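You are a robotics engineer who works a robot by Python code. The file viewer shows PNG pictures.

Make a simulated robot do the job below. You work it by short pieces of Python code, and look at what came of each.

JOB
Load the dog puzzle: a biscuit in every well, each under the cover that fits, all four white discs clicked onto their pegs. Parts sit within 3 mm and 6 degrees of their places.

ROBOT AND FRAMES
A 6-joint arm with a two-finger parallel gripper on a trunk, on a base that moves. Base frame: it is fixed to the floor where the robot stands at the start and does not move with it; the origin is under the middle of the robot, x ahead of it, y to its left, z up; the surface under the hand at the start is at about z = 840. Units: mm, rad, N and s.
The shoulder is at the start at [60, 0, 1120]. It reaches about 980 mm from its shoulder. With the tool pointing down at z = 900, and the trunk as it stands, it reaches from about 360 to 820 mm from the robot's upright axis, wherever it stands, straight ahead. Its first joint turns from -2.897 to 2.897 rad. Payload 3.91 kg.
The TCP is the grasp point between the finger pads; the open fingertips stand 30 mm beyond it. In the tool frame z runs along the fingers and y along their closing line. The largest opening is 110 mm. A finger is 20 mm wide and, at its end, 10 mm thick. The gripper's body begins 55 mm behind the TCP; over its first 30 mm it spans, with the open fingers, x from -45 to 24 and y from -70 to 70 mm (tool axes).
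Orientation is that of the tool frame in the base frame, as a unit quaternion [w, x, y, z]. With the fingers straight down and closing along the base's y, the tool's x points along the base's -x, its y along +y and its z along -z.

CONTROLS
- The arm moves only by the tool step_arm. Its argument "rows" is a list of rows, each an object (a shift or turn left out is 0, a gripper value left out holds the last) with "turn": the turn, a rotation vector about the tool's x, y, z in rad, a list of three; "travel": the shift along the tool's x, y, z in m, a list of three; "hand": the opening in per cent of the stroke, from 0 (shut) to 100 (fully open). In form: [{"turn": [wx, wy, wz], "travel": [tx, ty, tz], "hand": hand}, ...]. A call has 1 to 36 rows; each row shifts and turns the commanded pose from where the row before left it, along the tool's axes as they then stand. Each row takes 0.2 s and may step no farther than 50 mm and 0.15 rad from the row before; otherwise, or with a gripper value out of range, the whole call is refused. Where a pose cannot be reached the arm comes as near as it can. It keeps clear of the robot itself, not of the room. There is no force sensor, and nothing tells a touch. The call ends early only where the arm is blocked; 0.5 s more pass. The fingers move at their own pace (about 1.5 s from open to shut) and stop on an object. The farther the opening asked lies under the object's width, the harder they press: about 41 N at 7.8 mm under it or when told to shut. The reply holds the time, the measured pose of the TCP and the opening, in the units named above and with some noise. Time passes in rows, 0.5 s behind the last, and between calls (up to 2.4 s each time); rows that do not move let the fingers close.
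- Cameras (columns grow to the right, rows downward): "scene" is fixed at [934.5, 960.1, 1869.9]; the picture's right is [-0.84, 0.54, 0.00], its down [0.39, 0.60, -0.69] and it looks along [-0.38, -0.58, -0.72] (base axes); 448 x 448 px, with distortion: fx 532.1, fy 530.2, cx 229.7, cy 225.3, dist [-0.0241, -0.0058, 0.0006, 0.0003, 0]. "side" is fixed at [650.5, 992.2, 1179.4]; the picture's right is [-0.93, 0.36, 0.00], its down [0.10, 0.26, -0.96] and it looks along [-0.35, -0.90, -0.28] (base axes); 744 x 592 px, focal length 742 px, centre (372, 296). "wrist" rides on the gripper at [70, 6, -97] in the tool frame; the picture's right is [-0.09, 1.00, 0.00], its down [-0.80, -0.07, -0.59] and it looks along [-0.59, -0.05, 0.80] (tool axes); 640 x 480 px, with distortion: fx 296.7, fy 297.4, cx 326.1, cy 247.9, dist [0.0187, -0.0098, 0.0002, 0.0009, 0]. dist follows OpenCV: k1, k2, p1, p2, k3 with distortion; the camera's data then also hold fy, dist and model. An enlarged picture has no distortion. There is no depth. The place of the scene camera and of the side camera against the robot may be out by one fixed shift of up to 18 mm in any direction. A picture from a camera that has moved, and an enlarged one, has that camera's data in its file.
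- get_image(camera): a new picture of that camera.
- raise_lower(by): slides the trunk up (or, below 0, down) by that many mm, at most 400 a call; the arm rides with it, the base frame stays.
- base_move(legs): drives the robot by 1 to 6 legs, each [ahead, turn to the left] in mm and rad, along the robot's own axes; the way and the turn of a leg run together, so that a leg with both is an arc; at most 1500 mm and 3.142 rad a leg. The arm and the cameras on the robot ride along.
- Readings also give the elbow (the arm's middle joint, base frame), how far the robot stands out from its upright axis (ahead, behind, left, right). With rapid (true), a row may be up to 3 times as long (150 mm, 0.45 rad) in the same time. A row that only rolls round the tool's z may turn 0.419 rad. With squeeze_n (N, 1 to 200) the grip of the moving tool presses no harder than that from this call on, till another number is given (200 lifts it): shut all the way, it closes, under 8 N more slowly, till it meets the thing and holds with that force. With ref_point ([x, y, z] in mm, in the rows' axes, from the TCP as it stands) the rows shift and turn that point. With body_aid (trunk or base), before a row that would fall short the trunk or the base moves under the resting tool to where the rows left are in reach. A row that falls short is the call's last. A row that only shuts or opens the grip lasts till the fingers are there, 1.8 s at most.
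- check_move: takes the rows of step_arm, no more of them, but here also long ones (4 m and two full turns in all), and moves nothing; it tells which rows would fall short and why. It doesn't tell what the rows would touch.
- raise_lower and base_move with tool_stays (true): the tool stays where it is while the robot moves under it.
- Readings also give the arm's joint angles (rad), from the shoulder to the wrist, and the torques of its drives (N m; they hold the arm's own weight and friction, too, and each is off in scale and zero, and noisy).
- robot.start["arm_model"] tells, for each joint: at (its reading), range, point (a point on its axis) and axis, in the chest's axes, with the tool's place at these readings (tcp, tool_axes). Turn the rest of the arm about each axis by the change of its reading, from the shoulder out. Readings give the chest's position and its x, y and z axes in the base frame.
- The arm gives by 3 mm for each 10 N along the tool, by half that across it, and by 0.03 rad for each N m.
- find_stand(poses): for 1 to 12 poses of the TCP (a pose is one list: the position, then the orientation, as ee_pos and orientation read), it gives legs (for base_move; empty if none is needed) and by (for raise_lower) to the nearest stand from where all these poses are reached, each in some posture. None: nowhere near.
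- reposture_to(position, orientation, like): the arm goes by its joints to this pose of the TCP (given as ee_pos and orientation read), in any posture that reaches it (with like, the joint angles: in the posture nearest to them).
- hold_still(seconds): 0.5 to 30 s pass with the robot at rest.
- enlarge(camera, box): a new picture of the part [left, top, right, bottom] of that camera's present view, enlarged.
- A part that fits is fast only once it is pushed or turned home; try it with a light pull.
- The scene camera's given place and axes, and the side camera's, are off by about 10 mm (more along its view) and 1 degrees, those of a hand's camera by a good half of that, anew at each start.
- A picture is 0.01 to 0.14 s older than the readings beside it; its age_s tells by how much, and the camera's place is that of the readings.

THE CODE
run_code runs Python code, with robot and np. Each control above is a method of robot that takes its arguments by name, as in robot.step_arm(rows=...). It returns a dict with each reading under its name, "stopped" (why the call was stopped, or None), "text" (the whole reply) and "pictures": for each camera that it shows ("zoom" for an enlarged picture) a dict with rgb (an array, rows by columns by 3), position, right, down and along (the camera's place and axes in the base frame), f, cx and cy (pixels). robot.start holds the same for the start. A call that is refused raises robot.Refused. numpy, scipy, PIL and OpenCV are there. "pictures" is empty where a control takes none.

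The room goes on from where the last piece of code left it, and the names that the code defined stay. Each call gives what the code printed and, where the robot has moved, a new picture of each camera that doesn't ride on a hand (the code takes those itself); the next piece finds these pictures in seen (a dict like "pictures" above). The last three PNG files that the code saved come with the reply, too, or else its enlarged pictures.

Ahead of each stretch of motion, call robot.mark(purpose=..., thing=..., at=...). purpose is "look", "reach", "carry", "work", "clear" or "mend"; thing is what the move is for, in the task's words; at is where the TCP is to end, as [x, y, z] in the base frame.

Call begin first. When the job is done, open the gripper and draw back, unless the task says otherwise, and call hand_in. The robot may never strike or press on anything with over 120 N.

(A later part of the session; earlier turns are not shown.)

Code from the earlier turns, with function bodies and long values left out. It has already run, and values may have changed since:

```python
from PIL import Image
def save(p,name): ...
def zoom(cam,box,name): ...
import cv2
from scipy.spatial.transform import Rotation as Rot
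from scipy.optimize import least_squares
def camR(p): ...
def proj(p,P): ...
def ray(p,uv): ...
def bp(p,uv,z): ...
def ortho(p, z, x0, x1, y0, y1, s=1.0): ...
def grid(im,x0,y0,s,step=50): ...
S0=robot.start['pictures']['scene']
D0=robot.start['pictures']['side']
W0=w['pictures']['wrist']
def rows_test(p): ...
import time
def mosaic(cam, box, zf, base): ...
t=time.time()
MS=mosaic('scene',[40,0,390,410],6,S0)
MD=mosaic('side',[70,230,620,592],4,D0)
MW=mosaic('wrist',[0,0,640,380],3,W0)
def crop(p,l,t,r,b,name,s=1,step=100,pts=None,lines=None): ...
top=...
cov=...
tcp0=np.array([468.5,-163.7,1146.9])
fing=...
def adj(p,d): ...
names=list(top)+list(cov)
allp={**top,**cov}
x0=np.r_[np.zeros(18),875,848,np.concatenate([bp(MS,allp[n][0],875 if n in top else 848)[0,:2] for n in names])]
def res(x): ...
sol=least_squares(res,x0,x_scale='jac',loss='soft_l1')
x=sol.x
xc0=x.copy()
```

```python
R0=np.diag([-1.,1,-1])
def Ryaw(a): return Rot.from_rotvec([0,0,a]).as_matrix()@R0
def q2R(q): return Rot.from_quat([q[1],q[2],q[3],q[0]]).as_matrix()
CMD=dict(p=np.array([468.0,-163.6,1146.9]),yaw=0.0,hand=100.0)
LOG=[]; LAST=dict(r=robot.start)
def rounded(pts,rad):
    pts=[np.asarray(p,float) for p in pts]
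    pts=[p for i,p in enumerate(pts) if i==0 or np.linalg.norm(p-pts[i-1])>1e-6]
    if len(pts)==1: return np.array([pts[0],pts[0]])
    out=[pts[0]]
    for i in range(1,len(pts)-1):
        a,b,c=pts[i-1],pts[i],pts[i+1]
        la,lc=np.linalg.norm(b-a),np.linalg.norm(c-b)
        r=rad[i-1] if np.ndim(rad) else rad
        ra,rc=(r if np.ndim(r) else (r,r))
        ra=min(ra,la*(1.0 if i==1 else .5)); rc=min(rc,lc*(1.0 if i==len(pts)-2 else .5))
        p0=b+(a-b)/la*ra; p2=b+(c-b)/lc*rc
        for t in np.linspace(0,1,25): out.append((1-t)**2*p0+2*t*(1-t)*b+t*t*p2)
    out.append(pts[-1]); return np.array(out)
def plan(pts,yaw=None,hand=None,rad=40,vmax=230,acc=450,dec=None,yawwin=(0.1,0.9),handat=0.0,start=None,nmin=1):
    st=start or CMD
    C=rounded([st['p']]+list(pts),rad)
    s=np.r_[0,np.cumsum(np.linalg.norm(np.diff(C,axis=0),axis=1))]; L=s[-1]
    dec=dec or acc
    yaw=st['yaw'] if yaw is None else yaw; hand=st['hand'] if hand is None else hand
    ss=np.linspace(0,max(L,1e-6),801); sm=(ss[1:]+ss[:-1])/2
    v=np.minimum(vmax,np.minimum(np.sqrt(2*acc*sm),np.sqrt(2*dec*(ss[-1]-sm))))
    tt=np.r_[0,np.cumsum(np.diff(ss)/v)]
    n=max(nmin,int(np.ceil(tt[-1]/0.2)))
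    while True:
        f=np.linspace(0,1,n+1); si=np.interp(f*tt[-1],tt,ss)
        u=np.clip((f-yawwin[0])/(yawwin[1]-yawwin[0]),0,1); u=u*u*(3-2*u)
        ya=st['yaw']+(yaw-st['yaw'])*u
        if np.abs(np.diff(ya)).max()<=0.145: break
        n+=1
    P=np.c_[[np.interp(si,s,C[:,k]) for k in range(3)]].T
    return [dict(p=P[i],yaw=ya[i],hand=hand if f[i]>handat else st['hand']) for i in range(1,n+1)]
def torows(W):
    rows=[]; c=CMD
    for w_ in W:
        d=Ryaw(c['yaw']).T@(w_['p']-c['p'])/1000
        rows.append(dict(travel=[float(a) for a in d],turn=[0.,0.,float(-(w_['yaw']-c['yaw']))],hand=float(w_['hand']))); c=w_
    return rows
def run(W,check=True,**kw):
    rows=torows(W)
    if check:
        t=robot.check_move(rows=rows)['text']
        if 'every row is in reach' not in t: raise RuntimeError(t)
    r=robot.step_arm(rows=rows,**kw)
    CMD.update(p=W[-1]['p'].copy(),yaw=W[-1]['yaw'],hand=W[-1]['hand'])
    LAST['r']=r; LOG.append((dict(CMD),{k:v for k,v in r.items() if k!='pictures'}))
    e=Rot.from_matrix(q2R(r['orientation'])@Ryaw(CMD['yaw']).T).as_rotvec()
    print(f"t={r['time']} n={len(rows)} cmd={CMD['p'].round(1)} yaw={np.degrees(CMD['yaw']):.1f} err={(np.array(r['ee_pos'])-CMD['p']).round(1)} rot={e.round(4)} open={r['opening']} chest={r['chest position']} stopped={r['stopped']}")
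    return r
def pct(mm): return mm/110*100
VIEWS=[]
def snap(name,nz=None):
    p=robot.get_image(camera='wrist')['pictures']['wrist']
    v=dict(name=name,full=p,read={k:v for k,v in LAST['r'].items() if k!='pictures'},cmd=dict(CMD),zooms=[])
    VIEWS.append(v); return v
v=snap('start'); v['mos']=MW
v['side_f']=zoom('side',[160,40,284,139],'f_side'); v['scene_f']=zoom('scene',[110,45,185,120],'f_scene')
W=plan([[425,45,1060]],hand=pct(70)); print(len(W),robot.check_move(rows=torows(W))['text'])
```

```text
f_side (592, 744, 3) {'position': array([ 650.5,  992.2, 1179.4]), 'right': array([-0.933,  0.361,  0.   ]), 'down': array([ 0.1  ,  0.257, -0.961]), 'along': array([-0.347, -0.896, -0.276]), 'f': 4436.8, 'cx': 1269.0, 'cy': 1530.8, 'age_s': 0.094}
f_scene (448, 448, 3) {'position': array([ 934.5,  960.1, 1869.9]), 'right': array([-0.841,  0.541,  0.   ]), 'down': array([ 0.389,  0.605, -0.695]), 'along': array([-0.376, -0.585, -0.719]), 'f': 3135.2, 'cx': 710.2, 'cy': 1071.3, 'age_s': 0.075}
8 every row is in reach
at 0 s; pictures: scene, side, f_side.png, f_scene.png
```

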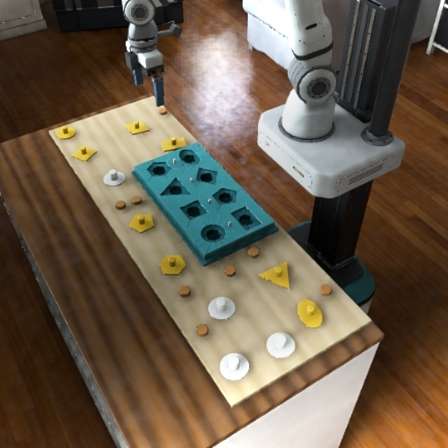

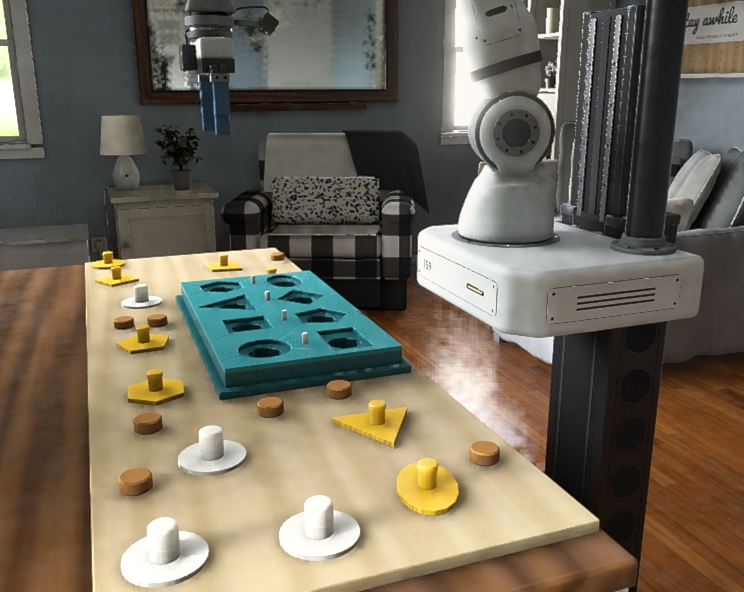

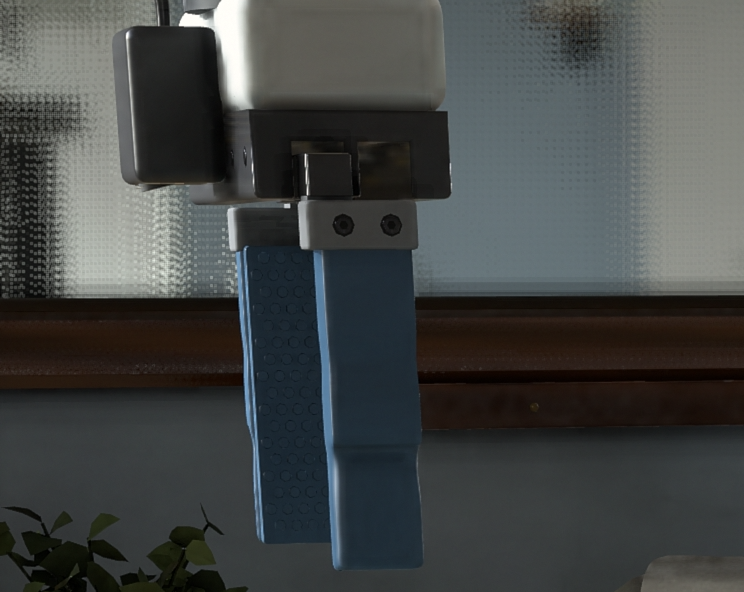

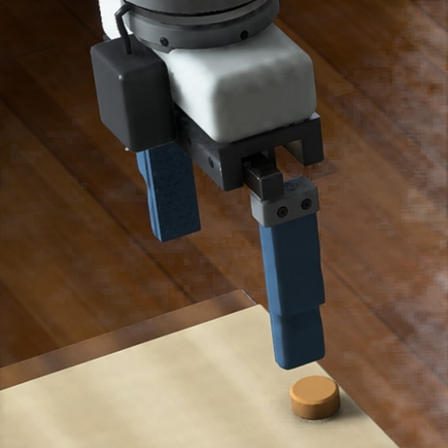

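```python
robot.mark(purpose='reach',thing='biscuit',at=[415,250,880])
r=run(plan([[432,60,1040]],hand=pct(52)))
print(r['text'])
v=snap('mid1'); p=v['full']; print(p['position'],p['age_s'])
v['mos']=mosaic('wrist',[0,0,640,380],3,p); save(v['mos'],'m1.png')
```

```text
t=2.1 n=8 cmd=[ 432.   60. 1040.] yaw=0.0 err=[-0.4  2.  -0.3] rot=[-0.002  0.002  0.   ] open=52.3 chest=[-0.2, 0.4, 1118.8] stopped=None
time: 2.1
ee_pos: [431.6, 62.0, 1039.7]
orientation: [-0.001, 0.0, 1.0, -0.001]
opening: 52.3
joint angles: [-0.164, 0.188, 0.0, 2.264, -0.003, 0.691, 0.166]
joint torques: [0.88, -12.4, 0.11, -5.32, 0.23, 0.31, 0.06]
elbow: [171.3, 18.5, 1505.6]
joints allow a turn about the tool's z of: [2.793, -3.142]
trunk travel left (down, up): [-545.0, 65.0]
robot x, y, heading: [1.3, -0.1, -0.004]
stands out: [484.0, 260.0, 263.0, 263.0]
chest position: [-0.2, 0.4, 1118.8]
chest axes: [[1.0, 0.0, -0.0002], [0.0, 1.0, -0.0001], [0.0002, 0.0001, 1.0]]
[ 362.5   67.8 1136.5] 0.033
at 2 s; pictures: scene, side, m1.png
```

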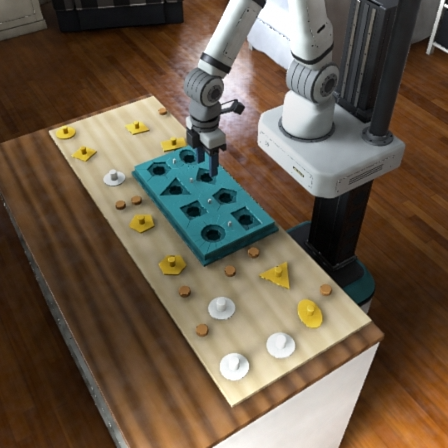

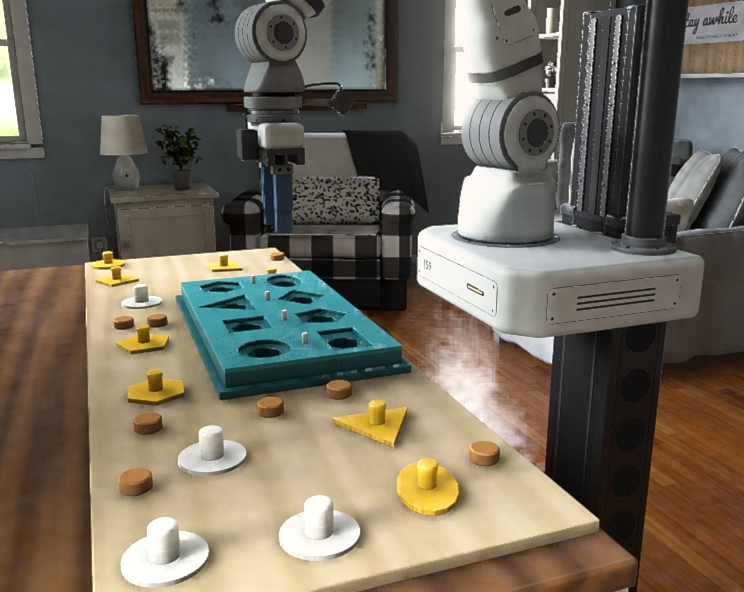

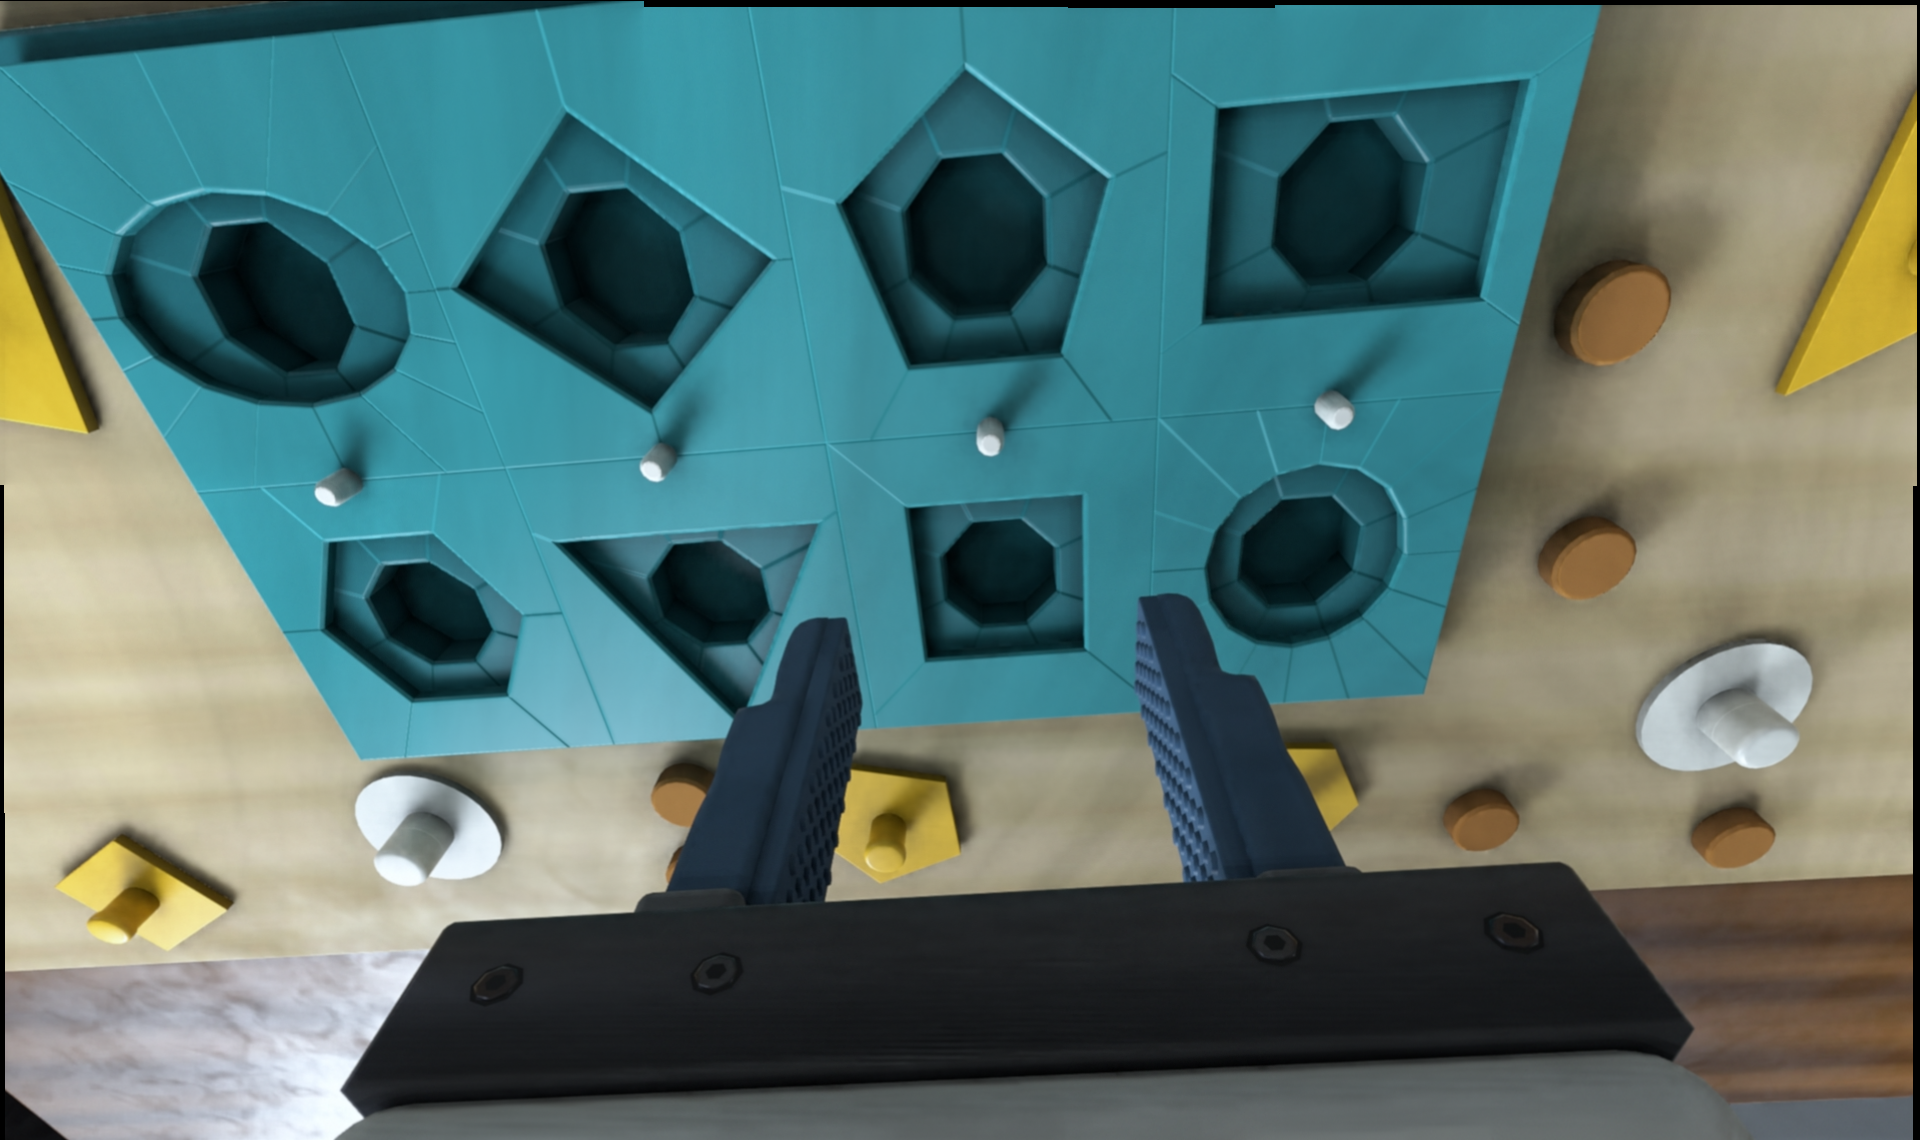

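```python
v['side_f']=zoom('side',[220,140,344,239],'f_side'); v['scene_f']=zoom('scene',[170,110,245,185],'f_scene')
m1={'A':(360,758),'D':(1424,693),'t1':(550,540),'t2':(821,523),'s0':(926,661),'s1':(904,506),'s2':(1085,493),'s3':(1085,650),
'r0':(1202,324),'r1':(1215,106),'r2':(1534,75),'r3':(1484,298),'h0':(321,630),'h1':(326,540),'h2':(434,533),'h3':(524,614),'h4':(509,696),'h5':(412,701),
'd0':(453,288),'d1':(566,108),'d2':(776,259),'d3':(652,411),'p0':(908,369),'p1':(838,203),'p2':(966,65),'p3':(1112,178),'p4':(1063,355)}
M1=VIEWS[1]['mos']; tcp1=np.array([432.2,61.2,1039.5]); tcp0=np.array([468.,-163.3,1147.3])
f1=[((10,-26.15,-30),(862,700)),((-10,-26.15,-30),(846,618)),((10,26.15,-30),(1135,682)),((-10,26.15,-30),(1140,598))]
def res(x,wf=1):
    cams=[adj(MS,x[:6]),adj(MD,x[6:12]),adj(MW,x[12:18])]; r=[]
    c1=adj(M1,x[12:18]+x[-7:-1])
    for i,n in enumerate(names):
        P=np.r_[x[20+2*i:22+2*i],x[18] if n in top else x[19]]
        for c,uv in zip(cams,allp[n]):
            if uv is not None: r+=list((proj(c,P)[0]-uv)/1.5)
        if n in m1: r+=list((proj(c1,P)[0]-m1[n])/1.5)
    for d,us,uw in fing:
        if us: r+=list((proj(cams[0],tcp0+d)[0]-us)/4)
        if uw: r+=list((proj(cams[2],tcp0+d+np.array([0,np.sign(d[1])*x[-1],0]))[0]-uw)/5*wf)
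    for d,uw in f1: r+=list((proj(adj(M1,x[12:18]),tcp1+d+np.array([0,np.sign(d[1])*x[-1],0]))[0]-uw)/5*wf)
    r+=list(x[:3]/12)+list(x[3:6]/0.012)+list(x[6:9]/12)+list(x[9:12]/0.012)+list(x[12:15]/15)+list(x[15:18]/0.01)+list(x[-7:-4]/0.7)+list(x[-4:-1]/0.002)+[x[-1]/2]
    return np.array(r)
sol=least_squares(res,np.r_[xc0,np.zeros(7)],x_scale='jac',loss='soft_l1')
x=sol.x; print(x[:6],x[6:12],x[12:18],x[18:20],x[-7:],np.sqrt(np.mean(sol.fun**2)))
for i,n in enumerate(names): print(n,x[20+2*i:22+2*i].round(1),end='; ')
print(sol.fun[-49:].round(1))
xc1=x.copy()
```

```text
f_side (592, 744, 3) {'position': array([ 650.5,  992.2, 1179.4]), 'right': array([-0.933,  0.361,  0.   ]), 'down': array([ 0.1  ,  0.257, -0.961]), 'along': array([-0.347, -0.896, -0.276]), 'f': 4436.8, 'cx': 910.2, 'cy': 932.8, 'age_s': 0.061}
f_scene (448, 448, 3) {'position': array([ 934.5,  960.1, 1869.9]), 'right': array([-0.841,  0.541,  0.   ]), 'down': array([ 0.389,  0.605, -0.695]), 'along': array([-0.376, -0.585, -0.719]), 'f': 3156.0, 'cx': 355.7, 'cy': 687.7, 'age_s': 0.109}
[ 1.012  0.072  4.813  0.003 -0.003  0.006] [ 1.068 -9.929  6.588 -0.003  0.001  0.009] [-16.663  -2.453  20.357  -0.003   0.004   0.011] [886.099 858.965] [ 0.264  0.28   0.364 -0.    -0.002 -0.001  1.068] 1.1198839244616445
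A [ 533.4 -188.4]; B [ 322.7 -188.2]; C [323.1 211.1]; D [533.6 211.6]; t0 [528.8 -38.7]; t1 [452.2 -82.4]; t2 [453.    5.6]; s0 [506.5  33.3]; s1 [449.7  33. ]; s2 [449.8  89.7]; s3 [506.2  89.7]; r0 [403.1 123.1]; r1 [353.3 122.8]; r2 [353.4 199.2]; r3 [402.7 199.5]; h0 [ 478.4 -174.5]; h1 [ 446.7 -155.9]; h2 [ 447.  -119.5]; h3 [ 477.7 -101.9]; h4 [ 509.5 -119.8]; h5 [ 509.5 -156.4]; d0 [378.4 -83.2]; d1 [341.5 -38. ]; d2 [378.    6.9]; d3 [414.9 -38.4]; p0 [408.6  39.2]; p1 [366.6  25.9]; p2 [340.7  61.8]; p3 [366.2  97.3]; p4 [408.2  83.9]; q0 [ 460.3 -423.2]; q1 [ 405.5 -414. ]; q2 [ 403.4 -358.5]; q3 [ 457.5 -367.3]; e0 [ 402.1 -283.1]; e1 [ 413.9 -237.4]; [ 0.2  0.5  0.3  0.2  0.7 -0.  -0.1 -0.7 -0.5  0.4 -0.1 -0.4  0.6  0.6  0.7 -0.5 -0.1  1.3 -0.2 -0.2  0.3  1.5 -0.1 -0.1  0.1  0.   0.4  0.2 -0.3  0.5  0.1
 -0.8  0.5 -0.2  0.   0.7 -1.1 -0.2  1.4 -0.3  0.4  1.1  0.4  0.4  0.5 -0.2 -0.8 -0.6  0.5]
at 2 s; pictures: f_side.png, f_scene.png
```

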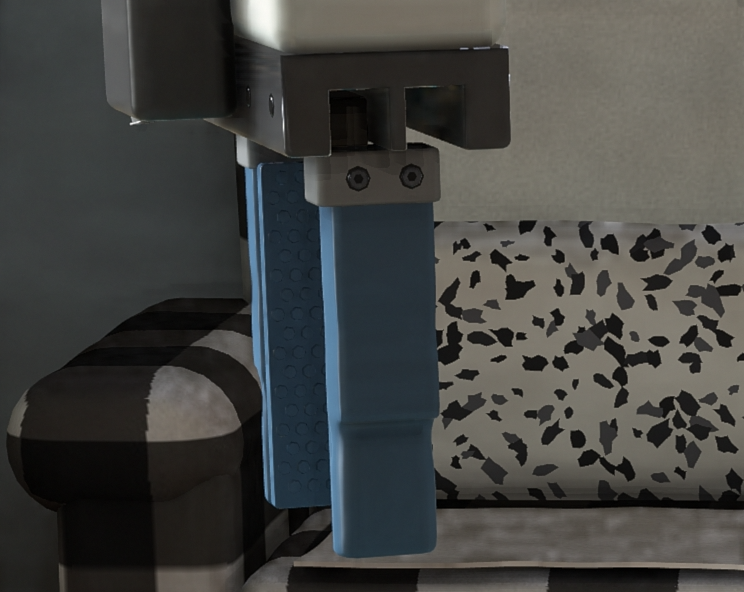

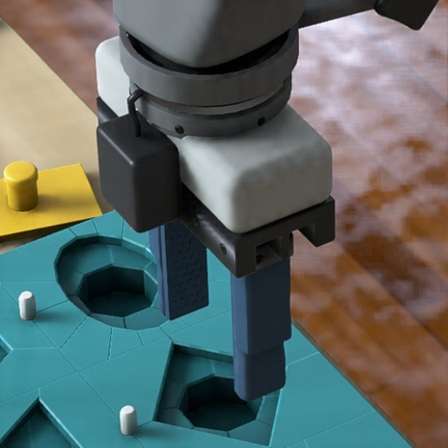

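```python
from scipy.spatial import ConvexHull
from scipy.ndimage import map_coordinates, gaussian_filter1d
def ngon(n,R,a0=0): 
    a=a0+np.arange(n)*2*np.pi/n; return np.c_[R*np.cos(a),R*np.sin(a)]
def rot2(a): return np.array([[np.cos(a),-np.sin(a)],[np.sin(a),np.cos(a)]])
def shape(k,a,b):
    if k=='sq': return np.array([[a,a],[-a,a],[-a,-a],[a,-a]])
    if k=='rect': return np.array([[a,b],[-a,b],[-a,-b],[a,-b]])
    if k=='hex': return ngon(6,a,np.pi/2)
    if k=='tri': return ngon(3,a,0)
    if k=='pent': return ngon(5,a,np.pi)
    if k=='dia': return np.array([[a,0],[0,b],[-a,0],[0,-b]])
    if k=='circ': return ngon(16,a,0)
    if k=='ell': return ngon(16,1,0)*[a,b]
CELL={'ell':(-50,-150),'dia':(-50,-50),'pent':(-50,50),'rect':(-50,150),'hex':(50,-150),'tri':(50,-50),'sq':(50,50),'circ':(50,150)}
SYM={'ell':180,'dia':180,'pent':72,'rect':180,'hex':60,'tri':120,'sq':90,'circ':22.5}
G={'board':np.array([428.2,11.5,886.1,0.]),'bdim':np.array([105.,200.,1.0]),'zt':np.array([853.5]),
 'cS':xc1[:6].copy(),'cD':xc1[6:12].copy(),'cW':np.r_[R0.T@xc1[12:15],R0.T@xc1[15:18]],
 'r_sq':np.array([28.3,0]),'r_rect':np.array([24.7,38.2]),'r_hex':np.array([36.3,0]),'r_tri':np.array([50.8,0]),'r_pent':np.array([37.5,0]),'r_dia':np.array([36.7,45]),'r_circ':np.array([32.,0]),'r_ell':np.array([27.,39]),
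 'cov':np.array([5.]),'knob':np.array([8.5,26.]),'bis':np.array([13.5,12.,1.5]),'disc':np.array([31.,4.]),'hub':np.array([10.5,32.]),'peg':np.array([3.8,15.,0.]),'well':np.array([20.,6.])}
for k in CELL: G['s_'+k]=np.maximum(G['r_'+k]-(3 if k=='tri' else 1.7),0)
def camof(G,v,p):
    if v['cam']=='S': return adj(p,G['cS'])
    if v['cam']=='D': return adj(p,G['cD'])
    Rt=Ryaw(v['cmd']['yaw']); d=np.r_[Rt@G['cW'][:3],Rt@G['cW'][3:]]
    return adj(p,d+G.get('n_'+v['name'],0))
VS=dict(name='S',cam='S',mos=MS); VD=dict(name='D',cam='D',mos=MD)
for v in VIEWS: v['cam']='W'; G['n_'+v['name']]=np.zeros(6)
cS=camof(G,VS,MS)
Image.fromarray(grid(ortho(cS,858.5,290,700,-560,0,2.5),290,-560,2.5)).save('oa.png')
Image.fromarray(grid(ortho(cS,858.5,290,700,-40,560,2.5),290,-40,2.5)).save('ob.png')
```

```text
at 2 s; pictures: oa.png, ob.png
```

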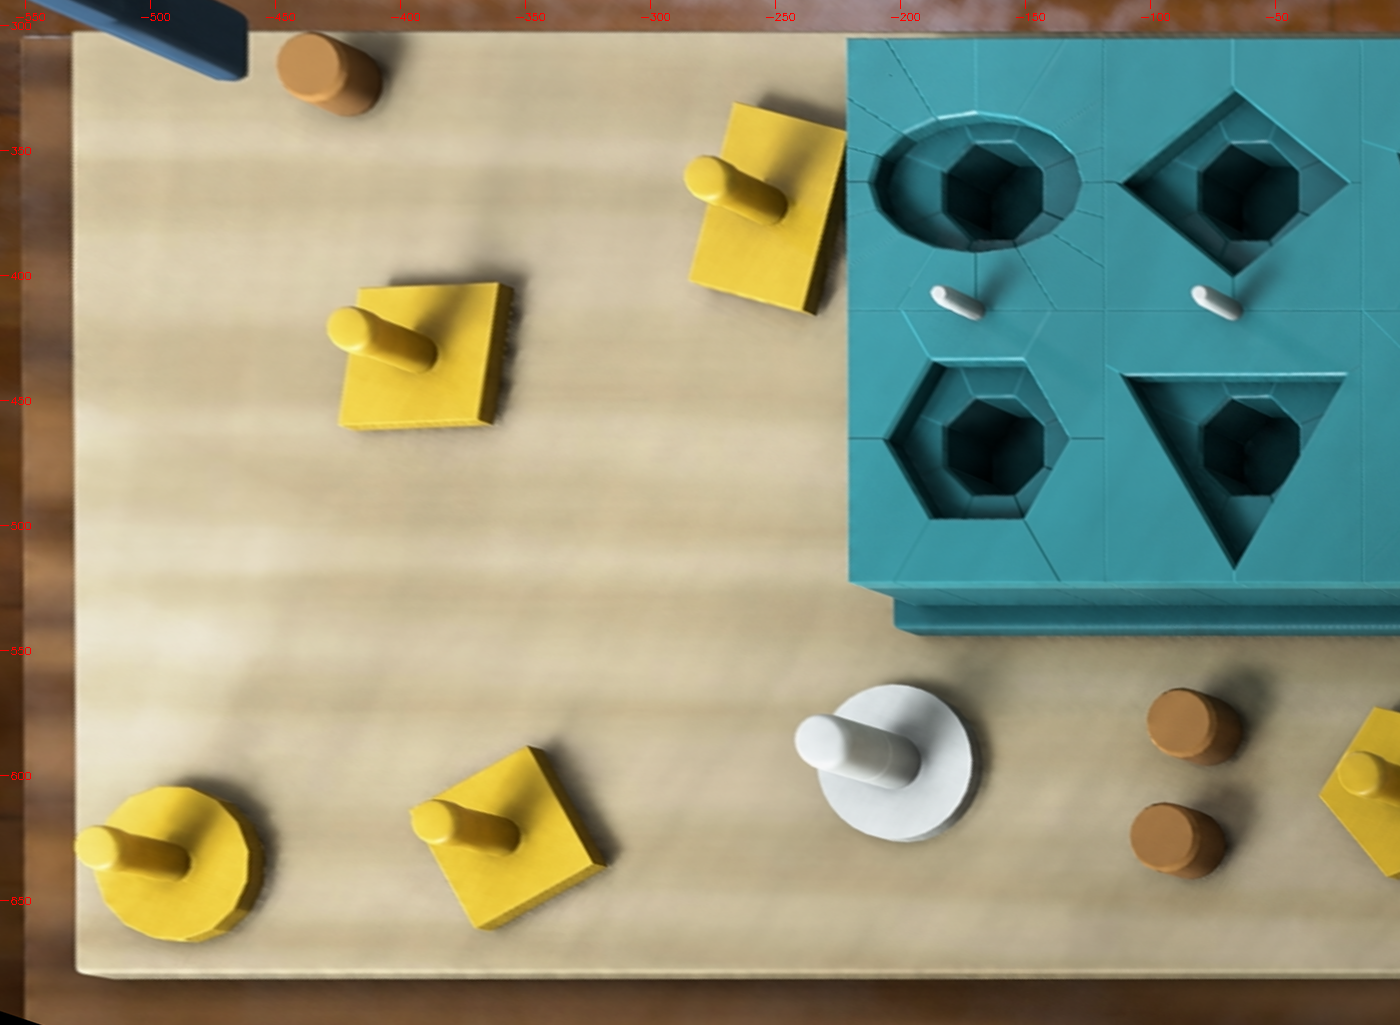

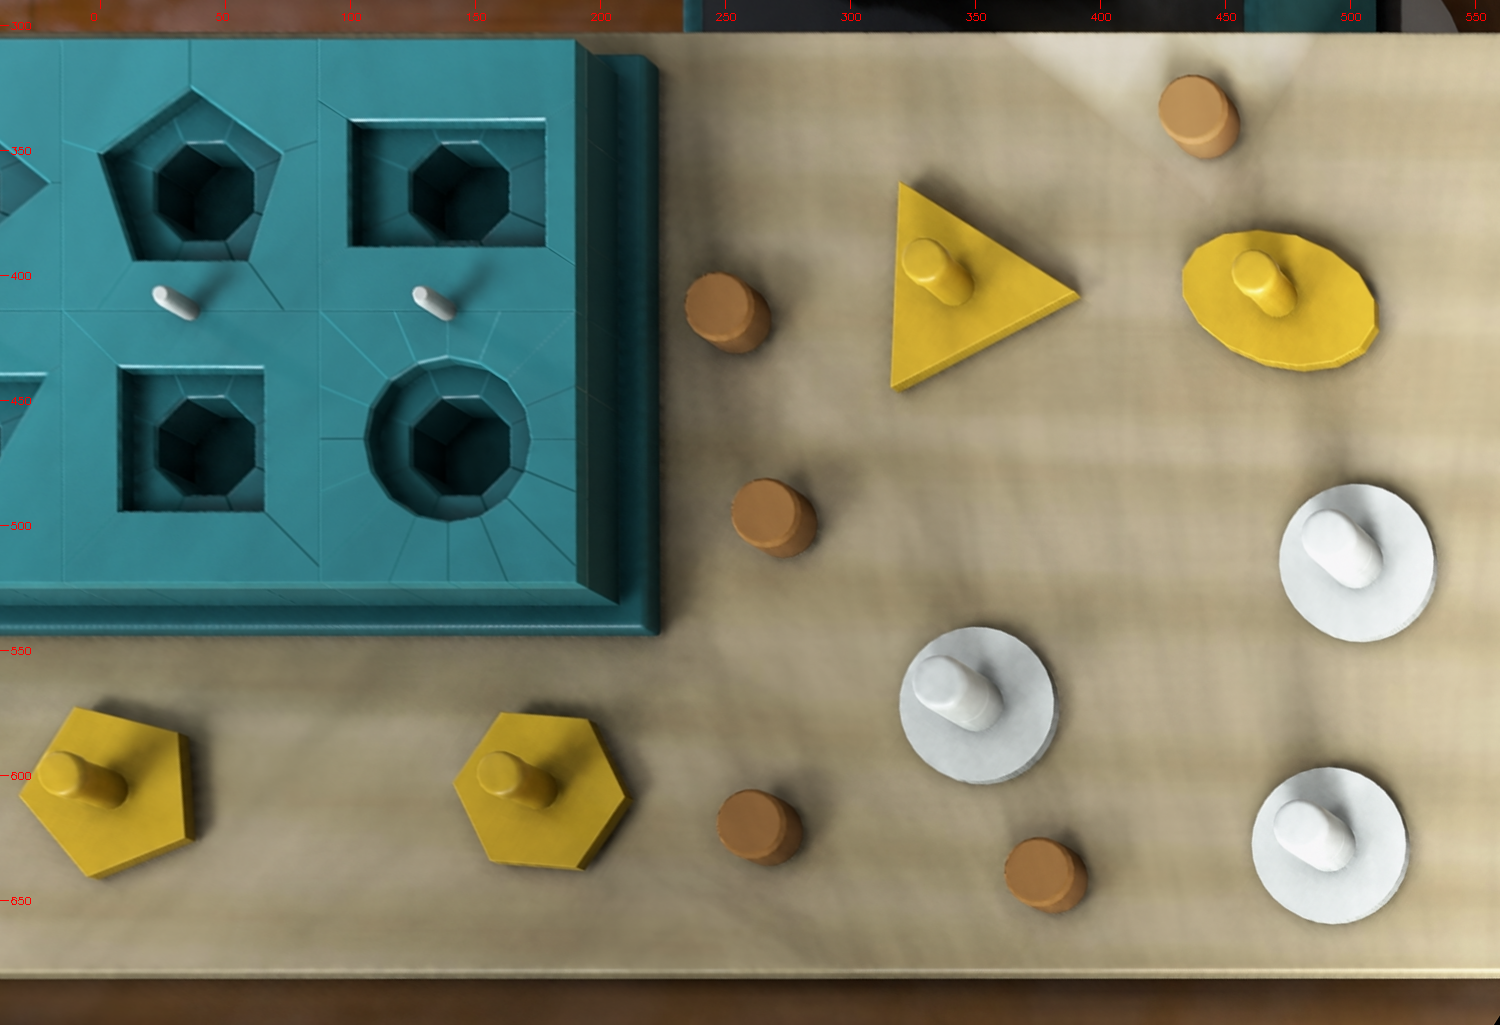

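```python
d2r=np.radians
for k,(x_,y_,t_) in dict(dia=(431.8,-392,41.8),sq=(624.7,-359,29.2),rect=(372.2,-252.2,75.4),circ=(634.8,-491.6,0),pent=(606,3.5,22.4),hex=(605.8,175.4,-3.7),tri=(405,342,-33.6),ell=(409.2,471.6,-17)).items(): G['C_'+k]=np.array([x_,y_,d2r(t_)])
for i,p_ in enumerate([(594.8,-202),(571.6,350.8),(514.8,502.4),(628,491.6)]): G[f'D_{i}']=np.array(p_,float)
for i,p_ in enumerate([(319.2,-428.4),(580.4,-82),(626.4,-88.8),(415.2,251.2),(497.2,269.6),(620.8,264),(640,378.4),(336.4,439.6)]): G[f'B_{i}']=np.array(p_,float)
def at(P2,z): return np.c_[P2,np.full(len(P2),z)]
def b2w(G,P2): 
    b=G['board']; return np.atleast_2d(P2)@rot2(b[3]).T+b[:2]
def cell(G,k): return np.array(CELL[k])*G['bdim'][2]
def lathe(c,prof,n=48): return np.vstack([at(ngon(n,r)+c,z) for r,z in prof])
def verts(G,o,base=None):
    # base: (x,y,z,theta) of a part that is not on the table
    t,_,k=o.partition('_'); zt=G['zt'][0]; zb=G['board'][2]
    if t=='R': return at(b2w(G,shape(k,*G['r_'+k])+cell(G,k)),zb)
    if t=='W': return at(b2w(G,ngon(8,G['well'][0]/np.cos(np.pi/8),np.pi/8)+cell(G,k)),zb-G['well'][1])
    if t=='O': return at(b2w(G,shape('rect',*G['bdim'][:2])),zb)
    if t=='P':
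        c=b2w(G,[0,(-150+100*int(k))*G['bdim'][2]])[0]; r,h,_=G['peg']; return lathe(c,[(r,zb),(r,zb+h-1.5),(r-1.2,zb+h)],24)
    if t in 'CK':
        c=G['C_'+k]; z=c[3] if len(c)>3 else zt
        if t=='C':
            P=shape(k,*G['s_'+k])@rot2(c[2]).T+c[:2]; return np.vstack([at(P,z),at(P,z+G['cov'][0])])
        r,h=G['knob']; return lathe(c[:2],[(r-1,z+G['cov'][0]),(r,z+h-5),(r,z+h-2),(r-.5,z+h-.7),(r-1.8,z+h)])
    if t=='B':
        c=G[o]; z=c[2] if len(c)>2 else zt; r,h,ch=G['bis']; return lathe(c[:2],[(r-.7,z),(r,z+.7),(r,z+h-ch),(r-ch,z+h)])
    if t in 'DH':
        c=G['D_'+k]; z=c[2] if len(c)>2 else zt
        if t=='D': r,h=G['disc']; return lathe(c[:2],[(r,z),(r,z+h)])
        r,h=G['hub']; return lathe(c[:2],[(r,z+G['disc'][1]),(r,z+h-3.5),(r-.9,z+h-1.2),(r-3.3,z+h)])
def fingerverts(v,pad=1.5):
    rd=v['read']; Rt=Ryaw(v['cmd']['yaw']); c=np.array(rd['ee_pos']); h=rd['opening']/2; out=[]
    for s in (-1,1):
        L=[[x,s*y,z] for x in (-10-pad,10+pad) for y,z in ((h-pad,30+pad),(h+10+pad,30+pad),(h+15+pad,5),(h-pad,-55),(h+18+pad,-55))]
        out.append(np.array(L)@Rt.T+c)
    out.append(np.array([[x,y,z] for x in (-45,25.5) for y in (-72,72) for z in (-53,-90)])@Rt.T+c)
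    return out
def inside(poly,uv,m=0):
    h=ConvexHull(poly); return (uv@h.equations[:,:2].T+h.equations[:,2]).max(1)<m
def featimg(rgb,t):
    a=rgb.astype(np.float32); R,Gc,B=a[...,0],a[...,1],a[...,2]
    if t in 'RW': return -np.log(Gc+B+30)*150
    if t=='O': return (Gc-R)*1.0
    if t in 'CK': return ((R+Gc)/2-B*1.6)/(R+Gc+60)*300
    if t=='B': return (R-1.3*Gc)/(R+Gc+60)*900
    if t in 'DH': return (B-R)/(R+B+60)*500
    if t=='P': return R
def measure(G,v,p,o,rng=2.5,step=2.0,occ=(),thr=12):
    c=camof(G,v,p); V=verts(G,o); t=o[0]
    dep=(V-c['position'])@c['along']
    if dep.min()<20: return None
    uv=proj(c,V); Hh,Ww=p['rgb'].shape[:2]
    if uv[:,0].max()<0 or uv[:,0].min()>Ww or uv[:,1].max()<0 or uv[:,1].min()>Hh: return None
    ppm=c['f']/dep.mean(); hv=ConvexHull(uv).vertices; I,J,T=[],[],[]
    for a,b in zip(hv,np.roll(hv,-1)):
        L=np.linalg.norm(V[a]-V[b]); n=max(1,int(L/step)); m=min(0.3,1.5/L) if L>8 else 0
        for s in (m+(1-2*m)*(np.arange(n)+.5)/n): I.append(a);J.append(b);T.append(s)
    I,J,T=np.array(I),np.array(J),np.array(T)
    P=V[I]*(1-T[:,None])+V[J]*T[:,None]; q=proj(c,P); e=uv[J]-uv[I]; e/=np.linalg.norm(e,axis=1)[:,None]+1e-9
    N=np.c_[e[:,1],-e[:,0]]; N*=np.sign(((q-uv[hv].mean(0))*N).sum(1))[:,None]
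    Rr=rng*ppm; ok=(q[:,0]>Rr+10)&(q[:,0]<Ww-Rr-10)&(q[:,1]>Rr+10)&(q[:,1]<Hh-Rr-10)
    oc=[verts(G,x) for x in occ]
    if t=='C': oc.append(verts(G,'K'+o[1:]))
    if t=='D': oc.append(verts(G,'H'+o[1:]))
    if t=='K': oc.append(verts(G,'C'+o[1:]))
    if t=='H': oc.append(verts(G,'D'+o[1:]))
    if v['cam']=='W': oc+=fingerverts(v)
    c0={k:c[k] for k in c if k!='dist'}
    for O in oc:
        if ((O-c['position'])@c['along']).min()>5: ok&=~inside(proj(c0,O),proj(c0,P),0.8*ppm)
    if t=='W': ok&=inside(proj(c0,verts(G,'R'+o[1:])),proj(c0,P),-1.5*ppm)
    if ok.sum()<3: return None
    I,J,T,q,N,e=I[ok],J[ok],T[ok],q[ok],N[ok],e[ok]
    key='_f'+('R' if t in 'RW' else 'C' if t in 'CK' else 'D' if t in 'DH' else t)
    if key not in p: p[key]=cv2.GaussianBlur(featimg(p['rgb'],t),(0,0),0.7)
    F=p[key]; ds=0.25; s=np.arange(-Rr-3,Rr+3+ds,ds); prof=0
    for k in (-1,0,1):
        X=q[:,None,:]+s[None,:,None]*N[:,None,:]+k*min(1.5,0.4*ppm)*e[:,None,:]
        prof=prof+map_coordinates(F,[X[...,1],X[...,0]],order=1,mode='nearest')/3
    g=-gaussian_filter1d(prof,1.0/ds,axis=1,order=1)/ds
    gw=g*np.exp(-0.5*(s/(1.2*Rr))**2); gw[:,np.abs(s)>Rr]=-1e9
    k=gw.argmax(1); ar=np.arange(len(k))
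    for _ in range(3): k=np.clip(k+np.argmax(np.c_[g[ar,k-1],g[ar,k],g[ar,k+1]],1)-1,2,len(s)-3)
    a,b,cc=g[ar,k-1],g[ar,k],g[ar,k+1]; off=s[k]+ds*np.clip(0.5*(a-cc)/(a-2*b+cc-1e-9),-1,1)
    good=(b*4>thr)&(np.abs(off)<Rr*0.95)
    if good.sum()<3: return None
    return dict(v=v,p=p,o=o,I=I[good],J=J[good],T=T[good],N=N[good],m=(q+off[:,None]*N)[good],ppm=ppm)
def obsres(G,ob,cache=None):
    cache={} if cache is None else cache
    if id(ob['p']) not in cache: cache[id(ob['p'])]=camof(G,ob['v'],ob['p'])
    if ob['o'] not in cache: cache[ob['o']]=verts(G,ob['o'])
    V=cache[ob['o']]; T=ob['T'][:,None]
    return ((proj(cache[id(ob['p'])],V[ob['I']]*(1-T)+V[ob['J']]*T)-ob['m'])*ob['N']).sum(1)/ob['ppm']
def solve(G,keys,OBS,extra=None,it=6,sig=0.25):
    sz=[len(G[k]) for k in keys]; x=np.concatenate([G[k] for k in keys]).astype(float)
    def un(x):
        H=dict(G); i=0
        for k,n in zip(keys,sz): H[k]=x[i:i+n]; i+=n
        return H
    def f(x):
        H=un(x); c={}; a=np.concatenate([obsres(H,ob,c) for ob in OBS])
        return a,(np.asarray(extra(H)) if extra else np.zeros(0))
    for _ in range(it):
        a,b=f(x); r=np.r_[a,b]; Jm=np.empty((len(r),len(x)))
        for i in range(len(x)):
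            y=x.copy(); y[i]+=1e-5; Jm[:,i]=(np.concatenate(f(y))-r)/1e-5
        dx=np.zeros(len(x))
        for _ in range(6):
            aa=a+Jm[:len(a)]@dx; w_=np.r_[1/(1+(aa/(1.5*sig))**2)/(sig*3)**2,np.ones(len(b))]
            A=Jm.T@(Jm*w_[:,None]); dx=-np.linalg.solve(A+1e-3*np.eye(len(x)),Jm.T@(w_*r))
        x=x+dx
        if np.abs(dx).max()<0.01: break
    H=un(x); sd=un(np.sqrt(np.diag(np.linalg.inv(A+1e-3*np.eye(len(x))))))
    a,b=f(x); return H,a,b,{k:sd[k] for k in keys}
def draw(G,v,p,objs,OBS=(),name=None,box=None,s=1):
    c=camof(G,v,p); L=[]
    for o in objs:
        V=verts(G,o)
        if ((V-c['position'])@c['along']).min()<20: continue
        uv=proj(c,V)
        if np.abs(uv).max()<2e4: L.append(uv[ConvexHull(uv).vertices])
    pts=[m for ob in OBS if ob['p'] is p for m in ob['m']]
    box=box or (0,0,p['rgb'].shape[1],p['rgb'].shape[0])
    return crop(p,*box,name,s=s,pts=pts,lines=L)
ALL=['O_']+['R_'+k for k in CELL]+['C_'+k for k in CELL]+['K_'+k for k in CELL]+[f'{t}_{i}' for t in 'DHP' for i in range(4)]+[f'B_{i}' for i in range(8)]
draw(G,VD,MD,ALL,name='a1',box=(0,50,1800,1448)); draw(G,VIEWS[1],VIEWS[1]['mos'],ALL+['W_'+k for k in CELL],name='a2');
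```

```text
at 2 s; pictures: a1.png, a2.png
```

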